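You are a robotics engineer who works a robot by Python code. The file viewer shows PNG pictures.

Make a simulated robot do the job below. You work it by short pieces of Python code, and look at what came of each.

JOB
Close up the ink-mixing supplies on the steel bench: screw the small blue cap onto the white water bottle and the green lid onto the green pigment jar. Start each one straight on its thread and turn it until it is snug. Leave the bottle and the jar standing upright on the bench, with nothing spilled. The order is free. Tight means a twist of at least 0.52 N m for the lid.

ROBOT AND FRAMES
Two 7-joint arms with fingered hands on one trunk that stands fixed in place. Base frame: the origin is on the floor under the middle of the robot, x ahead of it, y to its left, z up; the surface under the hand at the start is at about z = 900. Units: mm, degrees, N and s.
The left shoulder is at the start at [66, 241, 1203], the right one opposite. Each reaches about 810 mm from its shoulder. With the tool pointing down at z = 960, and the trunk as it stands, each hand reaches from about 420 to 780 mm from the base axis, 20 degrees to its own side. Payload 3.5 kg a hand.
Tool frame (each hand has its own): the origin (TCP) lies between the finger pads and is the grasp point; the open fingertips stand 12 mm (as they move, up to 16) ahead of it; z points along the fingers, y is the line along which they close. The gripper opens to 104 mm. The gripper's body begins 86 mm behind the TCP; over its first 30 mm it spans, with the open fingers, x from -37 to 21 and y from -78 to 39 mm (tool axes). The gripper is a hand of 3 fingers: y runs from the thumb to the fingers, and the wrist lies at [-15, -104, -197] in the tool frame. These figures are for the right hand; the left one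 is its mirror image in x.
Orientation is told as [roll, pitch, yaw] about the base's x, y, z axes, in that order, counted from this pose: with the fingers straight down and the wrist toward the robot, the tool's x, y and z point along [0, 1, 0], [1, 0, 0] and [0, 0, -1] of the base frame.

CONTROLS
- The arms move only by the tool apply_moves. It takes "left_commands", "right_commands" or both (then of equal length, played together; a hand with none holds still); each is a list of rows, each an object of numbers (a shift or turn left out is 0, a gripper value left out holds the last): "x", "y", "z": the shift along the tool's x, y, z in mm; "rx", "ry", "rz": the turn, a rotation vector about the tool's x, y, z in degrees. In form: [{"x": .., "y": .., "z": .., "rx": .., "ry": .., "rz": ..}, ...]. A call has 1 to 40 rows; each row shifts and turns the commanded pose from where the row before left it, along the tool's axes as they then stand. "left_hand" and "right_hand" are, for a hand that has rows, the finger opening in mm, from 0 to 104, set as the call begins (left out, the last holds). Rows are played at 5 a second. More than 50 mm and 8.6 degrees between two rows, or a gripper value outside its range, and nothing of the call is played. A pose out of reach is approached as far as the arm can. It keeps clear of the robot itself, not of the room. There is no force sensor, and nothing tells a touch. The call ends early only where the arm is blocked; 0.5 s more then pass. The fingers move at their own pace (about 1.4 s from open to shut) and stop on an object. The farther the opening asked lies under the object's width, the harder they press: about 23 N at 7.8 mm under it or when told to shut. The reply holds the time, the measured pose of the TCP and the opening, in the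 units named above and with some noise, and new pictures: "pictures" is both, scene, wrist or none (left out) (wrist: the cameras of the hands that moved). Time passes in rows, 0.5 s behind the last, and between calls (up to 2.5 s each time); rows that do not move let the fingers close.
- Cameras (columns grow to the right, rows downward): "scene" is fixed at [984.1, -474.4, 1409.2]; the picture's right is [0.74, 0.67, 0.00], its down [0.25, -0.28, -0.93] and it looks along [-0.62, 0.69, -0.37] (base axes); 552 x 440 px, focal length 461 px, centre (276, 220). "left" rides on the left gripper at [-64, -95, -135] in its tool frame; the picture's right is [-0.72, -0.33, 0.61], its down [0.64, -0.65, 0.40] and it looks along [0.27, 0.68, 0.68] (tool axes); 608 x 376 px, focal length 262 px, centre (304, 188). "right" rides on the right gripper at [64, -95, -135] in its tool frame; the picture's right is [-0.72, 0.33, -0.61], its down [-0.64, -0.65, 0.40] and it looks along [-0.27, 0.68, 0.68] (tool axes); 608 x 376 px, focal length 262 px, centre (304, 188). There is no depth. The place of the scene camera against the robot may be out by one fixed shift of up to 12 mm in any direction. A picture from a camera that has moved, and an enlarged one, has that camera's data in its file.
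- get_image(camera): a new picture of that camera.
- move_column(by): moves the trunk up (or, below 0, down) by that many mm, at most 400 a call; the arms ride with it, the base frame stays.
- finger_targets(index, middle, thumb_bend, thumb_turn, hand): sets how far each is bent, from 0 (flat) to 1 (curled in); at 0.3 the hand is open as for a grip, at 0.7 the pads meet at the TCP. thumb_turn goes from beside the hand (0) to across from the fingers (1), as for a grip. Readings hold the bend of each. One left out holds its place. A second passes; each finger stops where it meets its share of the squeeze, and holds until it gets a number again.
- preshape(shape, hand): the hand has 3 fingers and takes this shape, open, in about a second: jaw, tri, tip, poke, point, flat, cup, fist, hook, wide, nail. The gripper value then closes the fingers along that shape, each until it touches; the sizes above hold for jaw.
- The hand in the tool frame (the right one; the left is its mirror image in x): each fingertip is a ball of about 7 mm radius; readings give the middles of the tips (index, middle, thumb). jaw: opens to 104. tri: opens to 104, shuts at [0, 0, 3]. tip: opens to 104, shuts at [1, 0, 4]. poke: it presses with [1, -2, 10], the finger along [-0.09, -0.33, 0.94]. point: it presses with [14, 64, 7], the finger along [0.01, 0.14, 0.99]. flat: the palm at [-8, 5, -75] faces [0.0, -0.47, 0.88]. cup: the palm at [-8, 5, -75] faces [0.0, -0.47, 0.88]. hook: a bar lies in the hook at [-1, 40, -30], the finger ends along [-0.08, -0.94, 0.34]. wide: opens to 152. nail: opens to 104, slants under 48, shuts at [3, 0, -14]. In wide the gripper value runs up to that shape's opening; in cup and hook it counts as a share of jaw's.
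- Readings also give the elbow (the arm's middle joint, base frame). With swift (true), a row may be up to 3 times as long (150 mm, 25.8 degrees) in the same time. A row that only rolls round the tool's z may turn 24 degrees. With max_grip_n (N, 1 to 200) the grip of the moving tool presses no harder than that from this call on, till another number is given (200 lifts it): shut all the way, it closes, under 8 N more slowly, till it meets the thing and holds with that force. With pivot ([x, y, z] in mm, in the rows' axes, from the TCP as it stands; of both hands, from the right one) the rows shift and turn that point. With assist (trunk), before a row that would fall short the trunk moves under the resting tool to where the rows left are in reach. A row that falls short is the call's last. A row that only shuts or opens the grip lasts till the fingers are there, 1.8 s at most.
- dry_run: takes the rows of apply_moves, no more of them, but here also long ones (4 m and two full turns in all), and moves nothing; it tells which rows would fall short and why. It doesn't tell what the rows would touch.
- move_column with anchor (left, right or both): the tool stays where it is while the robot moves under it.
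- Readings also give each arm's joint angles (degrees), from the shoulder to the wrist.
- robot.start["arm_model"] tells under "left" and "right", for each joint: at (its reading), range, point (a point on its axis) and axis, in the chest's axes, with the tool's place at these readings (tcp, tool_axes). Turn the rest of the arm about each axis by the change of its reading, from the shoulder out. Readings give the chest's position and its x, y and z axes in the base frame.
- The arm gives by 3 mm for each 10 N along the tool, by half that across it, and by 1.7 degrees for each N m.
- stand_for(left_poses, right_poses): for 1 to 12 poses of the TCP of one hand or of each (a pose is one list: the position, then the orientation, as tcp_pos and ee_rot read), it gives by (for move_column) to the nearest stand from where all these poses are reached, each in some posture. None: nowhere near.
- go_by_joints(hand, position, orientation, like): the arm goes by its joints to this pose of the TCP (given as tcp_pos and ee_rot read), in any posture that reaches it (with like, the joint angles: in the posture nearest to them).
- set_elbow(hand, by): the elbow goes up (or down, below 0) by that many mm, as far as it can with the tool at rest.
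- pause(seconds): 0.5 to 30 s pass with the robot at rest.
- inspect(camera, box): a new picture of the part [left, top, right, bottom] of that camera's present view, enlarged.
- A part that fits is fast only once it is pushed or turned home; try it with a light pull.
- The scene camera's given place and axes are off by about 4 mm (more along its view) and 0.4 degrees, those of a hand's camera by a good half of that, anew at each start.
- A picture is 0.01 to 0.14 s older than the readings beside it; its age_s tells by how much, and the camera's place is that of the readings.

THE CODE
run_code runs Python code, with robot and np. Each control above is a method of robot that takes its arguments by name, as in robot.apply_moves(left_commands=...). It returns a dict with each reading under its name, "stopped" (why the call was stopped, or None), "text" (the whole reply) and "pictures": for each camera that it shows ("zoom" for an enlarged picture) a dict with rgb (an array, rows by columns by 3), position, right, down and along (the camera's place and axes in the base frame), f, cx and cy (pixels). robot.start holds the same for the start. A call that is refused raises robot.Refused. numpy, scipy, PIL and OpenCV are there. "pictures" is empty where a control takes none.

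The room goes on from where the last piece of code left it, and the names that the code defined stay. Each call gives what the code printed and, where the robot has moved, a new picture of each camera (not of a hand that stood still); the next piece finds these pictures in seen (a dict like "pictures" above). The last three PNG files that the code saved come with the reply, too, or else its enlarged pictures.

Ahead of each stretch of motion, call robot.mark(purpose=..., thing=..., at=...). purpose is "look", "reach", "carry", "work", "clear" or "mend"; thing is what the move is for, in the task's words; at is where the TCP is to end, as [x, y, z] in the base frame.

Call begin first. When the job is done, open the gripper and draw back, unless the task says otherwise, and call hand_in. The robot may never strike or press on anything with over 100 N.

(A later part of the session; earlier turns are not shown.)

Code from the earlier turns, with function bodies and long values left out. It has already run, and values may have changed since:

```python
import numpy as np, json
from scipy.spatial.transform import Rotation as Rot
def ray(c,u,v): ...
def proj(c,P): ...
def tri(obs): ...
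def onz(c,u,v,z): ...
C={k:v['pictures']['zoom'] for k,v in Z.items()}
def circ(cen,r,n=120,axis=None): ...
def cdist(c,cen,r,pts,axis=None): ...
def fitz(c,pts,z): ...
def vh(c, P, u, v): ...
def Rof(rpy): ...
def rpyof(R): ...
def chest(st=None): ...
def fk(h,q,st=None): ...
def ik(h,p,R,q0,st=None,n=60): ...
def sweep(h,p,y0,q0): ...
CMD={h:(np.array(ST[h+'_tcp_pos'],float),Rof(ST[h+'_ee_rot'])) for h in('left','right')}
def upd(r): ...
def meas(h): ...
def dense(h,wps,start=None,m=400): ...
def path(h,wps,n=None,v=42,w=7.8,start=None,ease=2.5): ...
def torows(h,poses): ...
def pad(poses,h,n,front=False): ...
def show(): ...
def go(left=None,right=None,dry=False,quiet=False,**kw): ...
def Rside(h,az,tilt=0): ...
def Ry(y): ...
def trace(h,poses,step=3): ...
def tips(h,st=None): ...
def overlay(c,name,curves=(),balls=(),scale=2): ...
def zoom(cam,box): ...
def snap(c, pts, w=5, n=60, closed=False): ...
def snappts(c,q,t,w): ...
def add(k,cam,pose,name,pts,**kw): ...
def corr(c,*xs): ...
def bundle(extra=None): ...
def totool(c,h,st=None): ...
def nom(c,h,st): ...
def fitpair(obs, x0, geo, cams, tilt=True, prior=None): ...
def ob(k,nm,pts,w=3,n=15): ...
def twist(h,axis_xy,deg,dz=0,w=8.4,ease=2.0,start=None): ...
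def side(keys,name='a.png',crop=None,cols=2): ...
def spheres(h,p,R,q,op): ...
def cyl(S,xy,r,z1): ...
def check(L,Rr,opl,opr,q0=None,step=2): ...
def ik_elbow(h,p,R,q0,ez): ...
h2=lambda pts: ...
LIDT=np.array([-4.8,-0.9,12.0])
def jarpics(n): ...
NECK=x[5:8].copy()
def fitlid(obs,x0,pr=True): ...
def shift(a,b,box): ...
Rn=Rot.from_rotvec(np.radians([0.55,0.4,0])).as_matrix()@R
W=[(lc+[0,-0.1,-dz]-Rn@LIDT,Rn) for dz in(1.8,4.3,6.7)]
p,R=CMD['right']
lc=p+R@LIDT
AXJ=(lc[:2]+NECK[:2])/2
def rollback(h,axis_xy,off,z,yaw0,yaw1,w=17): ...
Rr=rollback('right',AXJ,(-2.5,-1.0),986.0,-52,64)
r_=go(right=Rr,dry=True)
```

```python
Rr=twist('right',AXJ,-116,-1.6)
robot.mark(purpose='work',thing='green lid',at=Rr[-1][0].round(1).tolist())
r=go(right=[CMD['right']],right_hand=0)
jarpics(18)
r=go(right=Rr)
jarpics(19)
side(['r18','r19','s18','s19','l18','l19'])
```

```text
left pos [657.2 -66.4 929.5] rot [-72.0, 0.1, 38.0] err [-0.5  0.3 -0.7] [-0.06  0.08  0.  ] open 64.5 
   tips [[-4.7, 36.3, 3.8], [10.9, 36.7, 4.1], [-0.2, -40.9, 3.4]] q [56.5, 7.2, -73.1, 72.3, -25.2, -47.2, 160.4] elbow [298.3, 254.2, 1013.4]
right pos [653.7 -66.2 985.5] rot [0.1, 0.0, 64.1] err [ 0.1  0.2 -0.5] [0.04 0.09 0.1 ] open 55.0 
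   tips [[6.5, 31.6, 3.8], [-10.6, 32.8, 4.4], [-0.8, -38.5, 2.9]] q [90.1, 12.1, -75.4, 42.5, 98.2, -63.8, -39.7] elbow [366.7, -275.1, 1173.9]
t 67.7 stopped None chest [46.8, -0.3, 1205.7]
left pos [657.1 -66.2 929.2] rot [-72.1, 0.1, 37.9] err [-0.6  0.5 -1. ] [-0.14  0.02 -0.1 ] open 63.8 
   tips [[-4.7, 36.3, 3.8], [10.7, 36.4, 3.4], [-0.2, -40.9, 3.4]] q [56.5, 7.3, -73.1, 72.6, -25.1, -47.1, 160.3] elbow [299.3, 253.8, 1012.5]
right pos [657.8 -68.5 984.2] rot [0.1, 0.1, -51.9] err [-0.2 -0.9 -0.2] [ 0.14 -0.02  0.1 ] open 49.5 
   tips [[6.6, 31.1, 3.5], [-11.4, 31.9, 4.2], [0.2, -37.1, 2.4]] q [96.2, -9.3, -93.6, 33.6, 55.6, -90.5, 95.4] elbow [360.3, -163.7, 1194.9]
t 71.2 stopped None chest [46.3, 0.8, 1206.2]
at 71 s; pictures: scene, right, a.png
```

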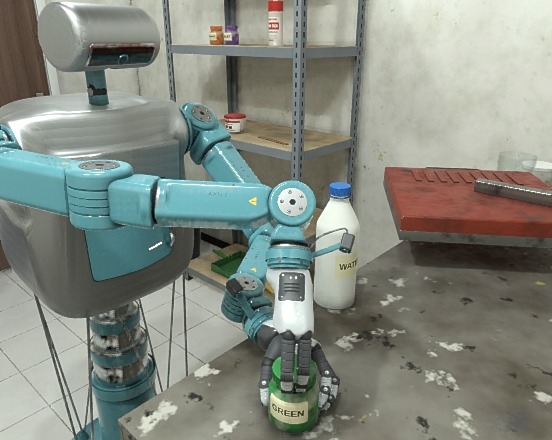

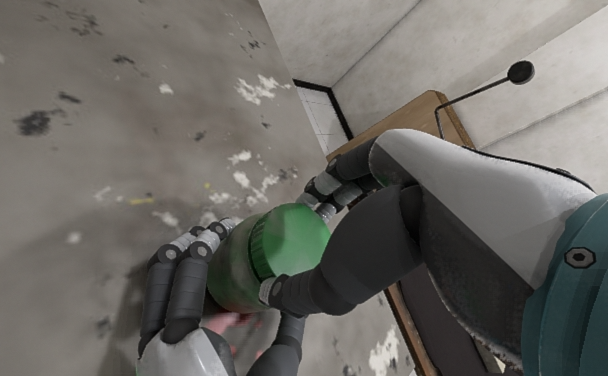

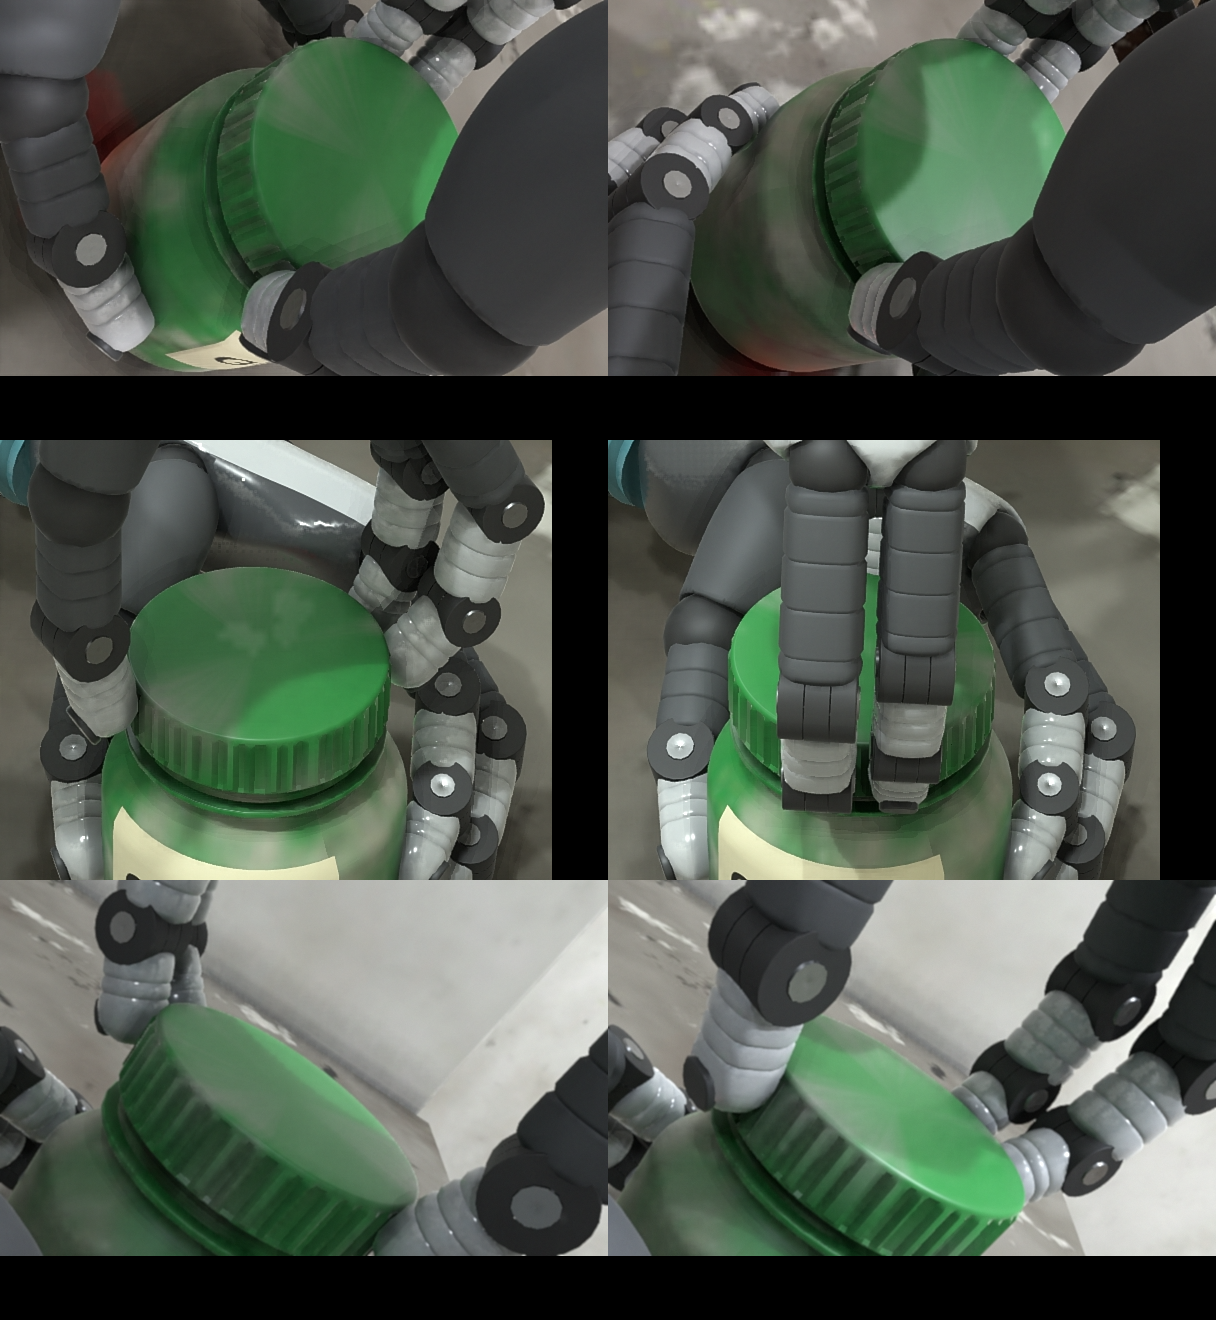

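```python
Rr=rollback('right',AXJ,(-2.5,-1.2),984.6,-52,64)
robot.mark(purpose='reach',thing='green lid',at=Rr[-1][0].round(1).tolist())
r=go(right=Rr,right_hand=80)
jarpics(20)
Rr=twist('right',AXJ,-52,-0.7)
robot.mark(purpose='work',thing='green lid',at=Rr[-1][0].round(1).tolist())
r=go(right=[CMD['right']],right_hand=0)
jarpics(21)
r=go(right=Rr)
jarpics(22)
side(['r21','r22','s20','s22','l20','l22'])
```

```text
left pos [657.3 -66.5 929.4] rot [-72.1, 0.2, 37.9] err [-0.4  0.2 -0.8] [-0.2  0.1 -0.1] open 63.9 
   tips [[-4.7, 36.3, 3.8], [10.7, 36.4, 3.4], [-0.2, -40.9, 3.4]] q [56.5, 7.2, -73.0, 72.5, -25.0, -47.2, 160.3] elbow [299.2, 253.5, 1010.6]
right pos [653.3 -65.7 985.6] rot [-0.1, -0.2, 64.4] err [-0.4  0.5  1. ] [ 0.14 -0.18  0.4 ] open 81.8 
   tips [[5.7, 47.6, 3.8], [-10.8, 46.8, 3.4], [-0.5, -49.6, 3.1]] q [90.0, 12.5, -75.7, 43.1, 98.6, -63.5, -39.9] elbow [360.9, -278.2, 1171.9]
t 75.0 stopped None chest [46.2, 0.6, 1206.3]
left pos [657.3 -66.5 929.4] rot [-72.2, 0.1, 37.9] err [-0.4  0.2 -0.8] [-0.22 -0.04 -0.1 ] open 63.9 
   tips [[-4.7, 36.3, 3.8], [10.7, 36.4, 3.4], [-0.2, -40.9, 3.4]] q [56.5, 7.2, -73.0, 72.5, -25.0, -47.2, 160.3] elbow [299.2, 253.5, 1010.6]
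right pos [653.1 -65.5 985.2] rot [0.0, -0.2, 64.4] err [-0.6  0.7  0.6] [ 0.18 -0.09  0.4 ] open 50.9 
   tips [[5.3, 30.7, 4.2], [-10.7, 32.1, 4.1], [-0.7, -36.2, 3.2]] q [90.0, 12.5, -75.7, 43.2, 98.6, -63.4, -39.8] elbow [360.9, -278.2, 1171.9]
t 76.8 stopped None chest [46.3, 0.7, 1206.2]
left pos [655.5 -66.6 929.2] rot [-72.1, 0.5, 36.6] err [-2.2  0.1 -1. ] [-0.38  0.34 -1.4 ] open 63.5 
   tips [[-7.6, 35.9, 4.5], [10.3, 37.3, 3.3], [1.3, -42.2, 3.1]] q [56.8, 7.8, -73.2, 72.6, -24.2, -45.4, 160.1] elbow [301.7, 253.6, 1015.0]
right pos [655.3 -64.6 985.6] rot [-0.2, -0.3, 14.0] err [-0.8  1.1  1.7] [-0.13 -0.34  2.  ] open 47.1 
   tips [[7.5, 28.9, 3.6], [-9.7, 33.0, 4.5], [-5.4, -36.2, 3.1]] q [97.0, 17.6, -94.2, 69.1, 65.3, -57.7, 46.1] elbow [364.3, -305.0, 1202.0]
t 79.0 stopped None chest [44.6, -0.6, 1206.9]
at 79 s; pictures: scene, right, a.png
```

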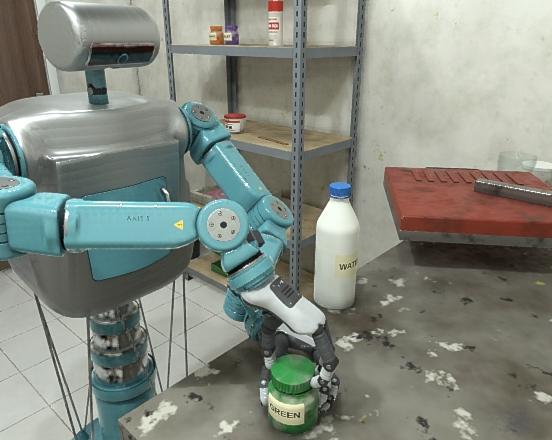

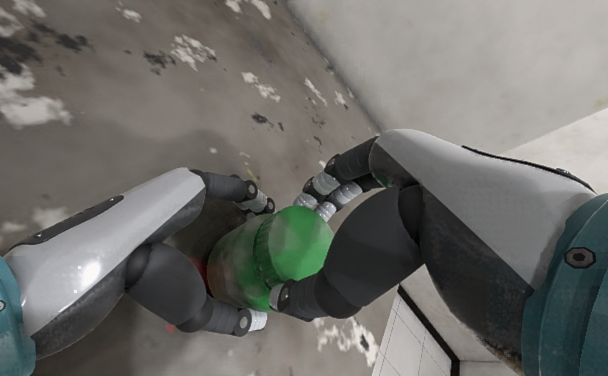

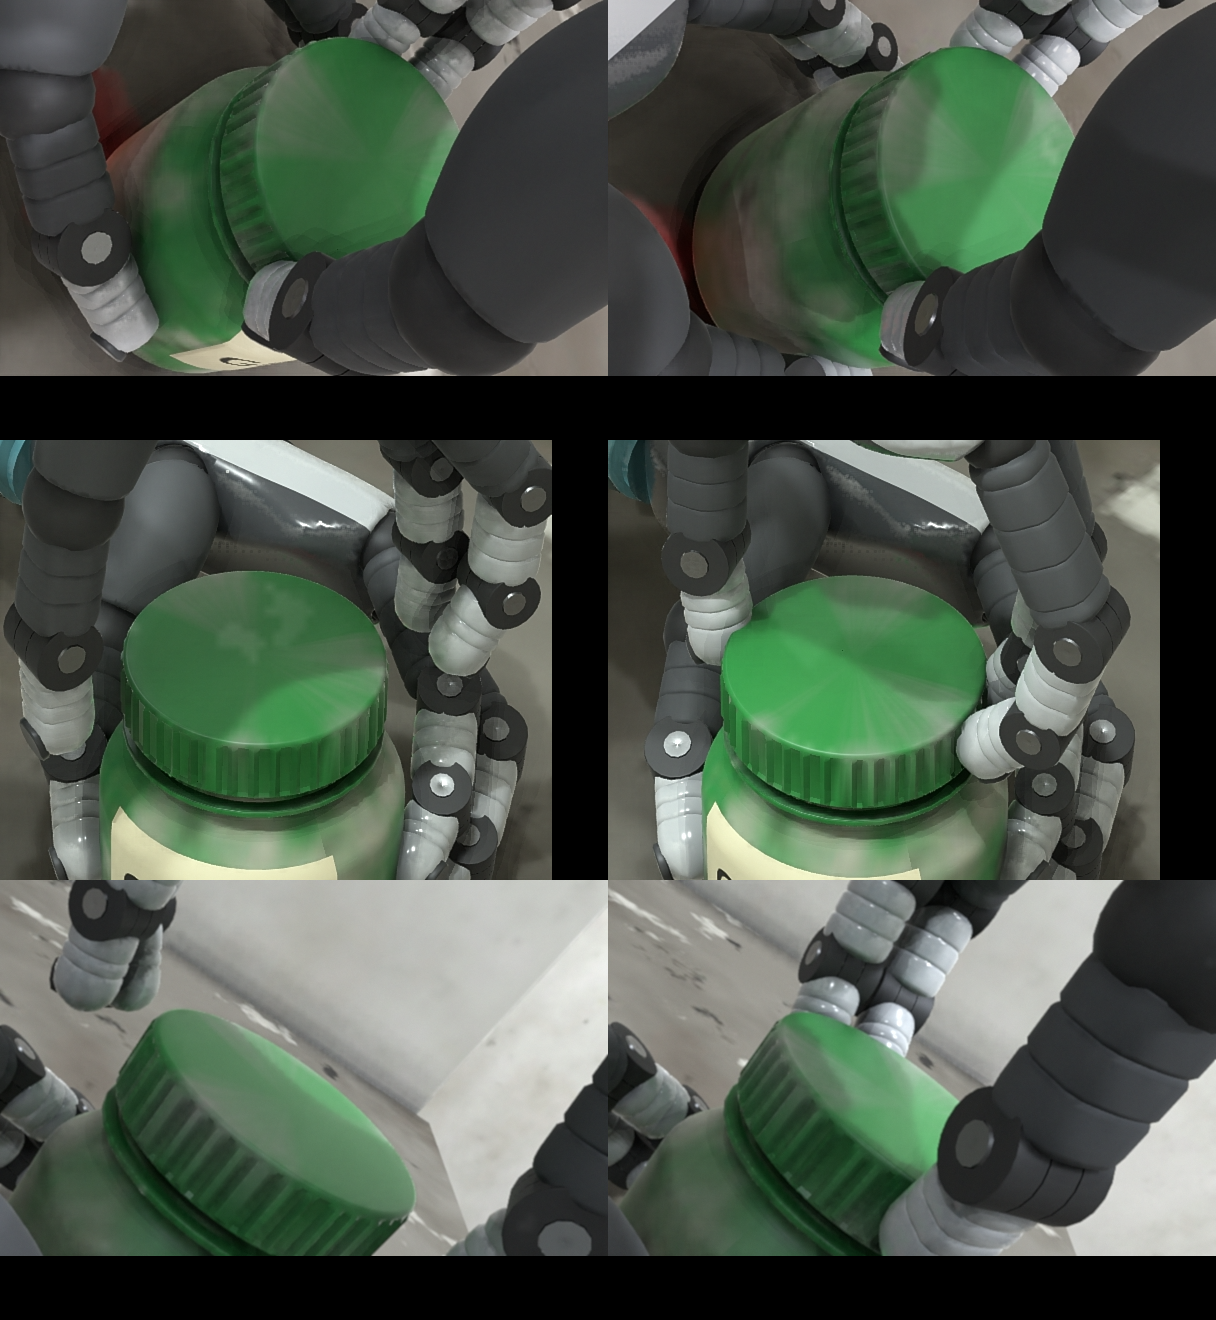

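```python
pr,Rr_=CMD['right'];pl,Rl=CMD['left']
RE=[CMD['right']]*2+path('right',[(pr+[0,0,45],Rr_),([610,-140,1120],Rr_)],n=9)
LE=[CMD['left']]*3+path('left',[(pl-Rl@np.array([0,0,60]),Rl),(pl-Rl@np.array([0,0,105])+[-15,-20,35],Rl)],n=8)
q_=check(LE,RE,104,90,step=1)
r_=go(left=LE,right=RE,dry=True)
assert 'every row is in reach' in r_['text']
```

```text
0 | l [658 -67 930] bot 82(22) jar 11(9) bench 10(1) e0.000 | r [656 -66 984] bot 191(17) jar 13(0) bench 71(1) e0.000 | hh 16 10 8
 1 | l [658 -67 930] bot 82(22) jar 11(9) bench 10(1) e0.000 | r [656 -66 984] bot 191(17) jar 13(0) bench 71(1) e0.000 | hh 16 10 8
 2 | l [658 -67 930] bot 82(22) jar 11(9) bench 10(1) e0.000 | r [656 -66 989] bot 192(17) jar 13(0) bench 77(1) e0.000 | hh 20 10 8
 3 | l [655 -63 931] bot 81(22) jar 12(8) bench 10(1) e0.000 | r [ 656  -66 1005] bot 194(17) jar 20(1) bench 93(1) e0.000 | hh 36 10 8
 4 | l [649 -51 933] bot 78(22) jar 12(8) bench 13(1) e0.000 | r [ 656  -66 1032] bot 201(17) jar 42(1) bench 120(1) e0.000 | hh 64 10 8
 5 | l [636 -33 940] bot 75(21) jar 20(8) bench 19(1) e0.000 | r [ 652  -72 1058] bot 215(17) jar 65(1) bench 146(1) e0.000 | hh 93 10 8
 6 | l [621 -21 950] bot 77(21) jar 34(0) bench 30(1) e0.000 | r [ 643  -86 1079] bot 236(17) jar 85(1) bench 167(1) e0.000 | hh 115 9 8
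 7 | l [605 -13 965] bot 83(21) jar 41(0) bench 45(1) e0.000 | r [ 632 -104 1097] bot 259(17) jar 102(0) bench 184(1) e0.000 | hh 130 8 8
 8 | l [592  -9 983] bot 89(21) jar 50(1) bench 63(1) e0.000 | r [ 620 -123 1111] bot 282(17) jar 117(0) bench 198(1) e0.000 | hh 139 8 8
 9 | l [584  -8 994] bot 93(21) jar 56(1) bench 74(1) e0.000 | r [ 613 -136 1118] bot 296(17) jar 125(0) bench 205(1) e0.000 | hh 144 8 8
10 | l [581  -8 998] bot 94(21) jar 58(1) bench 77(1) e0.000 | r [ 610 -140 1120] bot 301(17) jar 128(0) bench 208(1) e0.000 | hh 145 8 8
{'left': array([ 55.,  24., -72., 108., -16., -64., 151.]), 'right': array([110.,  33., -88.,  86.,  75., -72.,  44.])} {'left': array([ 282.,  340., 1018.]), 'right': array([ 326., -380., 1266.])}
every row is in reach
left fingertips at the last pose, as now bent (base frame): [[612.0, 9.0, 1002.0], [610.0, 14.0, 986.0], [549.0, -36.0, 995.0]]
right fingertips at the last pose, as now bent (base frame): [[637.0, -126.0, 1117.0], [645.0, -142.0, 1117.0], [576.0, -153.0, 1118.0]]
at 79 s; pictures: scene
```

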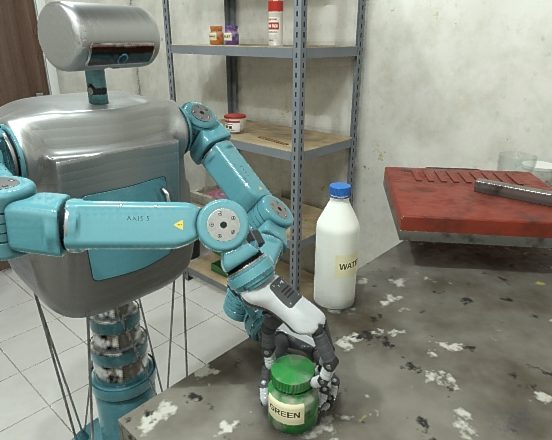

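```python
LE=[CMD['left']]*3+path('left',[(pl-Rl@np.array([0,0,60]),Rl),(np.array([550,0,1040.]),Rl)],n=9)
RE=[CMD['right']]*2+path('right',[(pr+[0,0,45],Rr_),([610,-160,1140],Rr_)],n=10)
q_=check(LE,RE,104,100,step=2)
r_=go(left=LE,right=RE,dry=True)
assert 'every row is in reach' in r_['text']
robot.mark(purpose='clear',thing='green lid and green pigment jar',at=RE[-1][0].round(1).tolist())
r=go(left=LE,right=RE,left_hand=104,right_hand=100,pictures='both')
C['e_jar']=zoom('scene',[250,335,350,440]);C['e_bot']=zoom('scene',[290,175,410,325]);C['e_cap']=zoom('scene',[295,145,387,218])
side(['s_jar','e_jar','s_bot','e_bot'])
```

```text
0 | l [658 -67 930] bot 82(22) jar 11(9) bench 10(1) e0.000 | r [656 -66 984] bot 191(17) jar 18(0) bench 71(1) e0.000 | hh 14 10 8
 2 | l [658 -67 930] bot 82(22) jar 11(9) bench 10(1) e0.000 | r [656 -66 989] bot 192(17) jar 18(0) bench 77(1) e0.000 | hh 19 10 8
 4 | l [646 -48 934] bot 78(22) jar 13(8) bench 14(1) e0.000 | r [ 656  -66 1033] bot 201(17) jar 44(1) bench 120(1) e0.000 | hh 64 10 8
 6 | l [611 -16 958] bot 81(21) jar 38(0) bench 38(1) e0.000 | r [ 647  -85 1082] bot 236(17) jar 88(0) bench 169(1) e0.000 | hh 114 9 8
 8 | l [576  -3 999] bot 92(12) jar 63(1) bench 78(1) e0.000 | r [ 629 -121 1117] bot 282(17) jar 124(0) bench 205(1) e0.000 | hh 138 8 8
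10 | l [ 553    0 1035] bot 90(12) jar 87(1) bench 115(1) e0.000 | r [ 612 -156 1138] bot 321(17) jar 149(0) bench 225(1) e0.000 | hh 155 8 8
11 | l [ 550    0 1040] bot 90(12) jar 90(1) bench 120(1) e0.000 | r [ 610 -160 1140] bot 326(17) jar 152(0) bench 228(1) e0.000 | hh 157 8 8
{'left': array([ 57.,  27., -70., 119., -12., -73., 148.]), 'right': array([112.,  35., -87.,  85.,  78., -73.,  40.])} {'left': array([ 284.,  353., 1028.]), 'right': array([ 319., -390., 1272.])}
every row is in reach
left fingertips at the last pose, as now bent (base frame): [[581.0, 17.0, 1044.0], [579.0, 22.0, 1028.0], [517.0, -28.0, 1037.0]]
right fingertips at the last pose, as now bent (base frame): [[637.0, -146.0, 1136.0], [645.0, -162.0, 1137.0], [576.0, -173.0, 1138.0]]
left pos [ 5.486e+02 -5.000e-01  1.041e+03] rot [-72.1, 0.1, 37.9] err [-1.4 -0.5  1. ] [-0.14  0.02 -0.1 ] open 95.9 
   tips [[-6.2, 57.3, 3.5], [10.0, 58.7, 3.3], [0.5, -58.5, 1.0]] q [50.0, 24.5, -63.0, 119.7, -13.2, -72.0, 140.6] elbow [268.7, 340.0, 1003.3]
right pos [ 610.4 -159.7 1140.1] rot [0.0, -0.1, 12.2] err [0.4 0.3 0.1] [ 0.02 -0.1   0.2 ] open 95.6 
   tips [[6.9, 56.3, 3.5], [-11.2, 57.0, 4.6], [0.0, -57.4, 2.1]] q [111.5, 35.0, -86.1, 84.6, 77.4, -73.9, 39.7] elbow [321.0, -391.7, 1268.9]
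t 86.8 stopped None chest [46.2, -0.2, 1206.9]
at 87 s; pictures: scene, right, left, a.png
```

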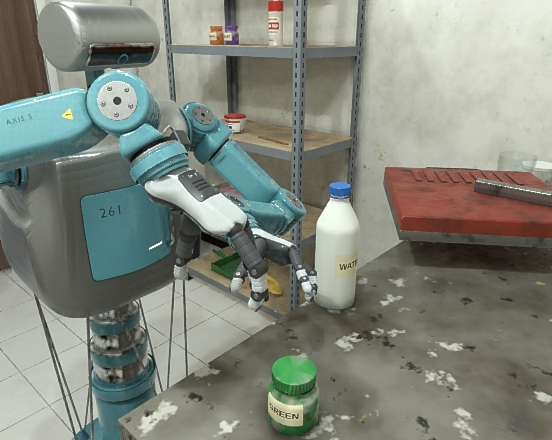

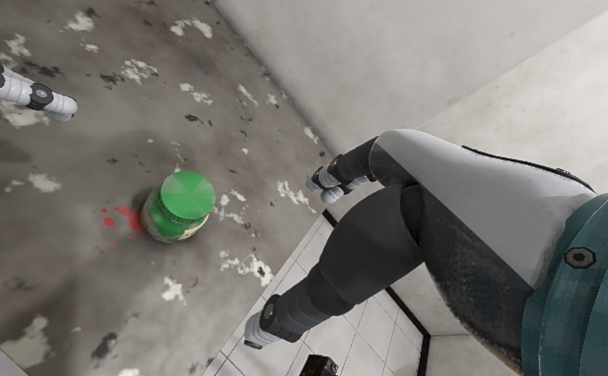

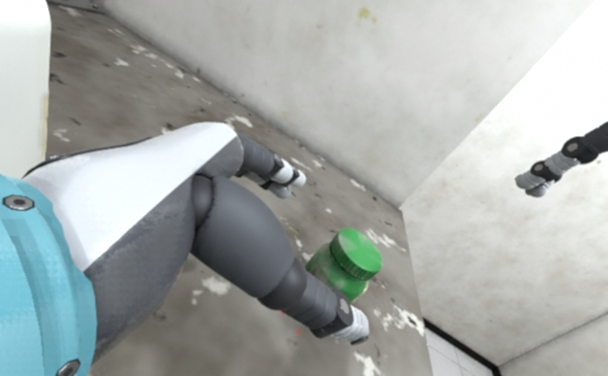

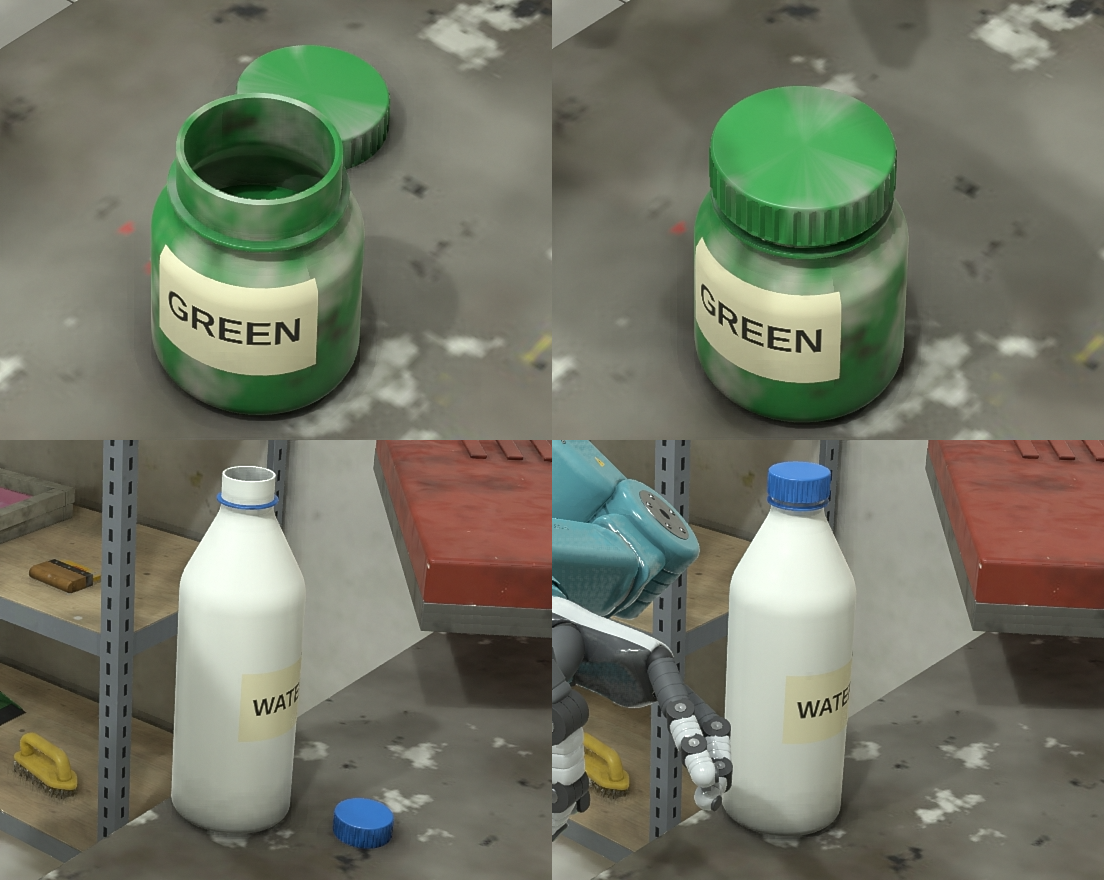

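Request:
hand_in()

```text
Handed in.
```

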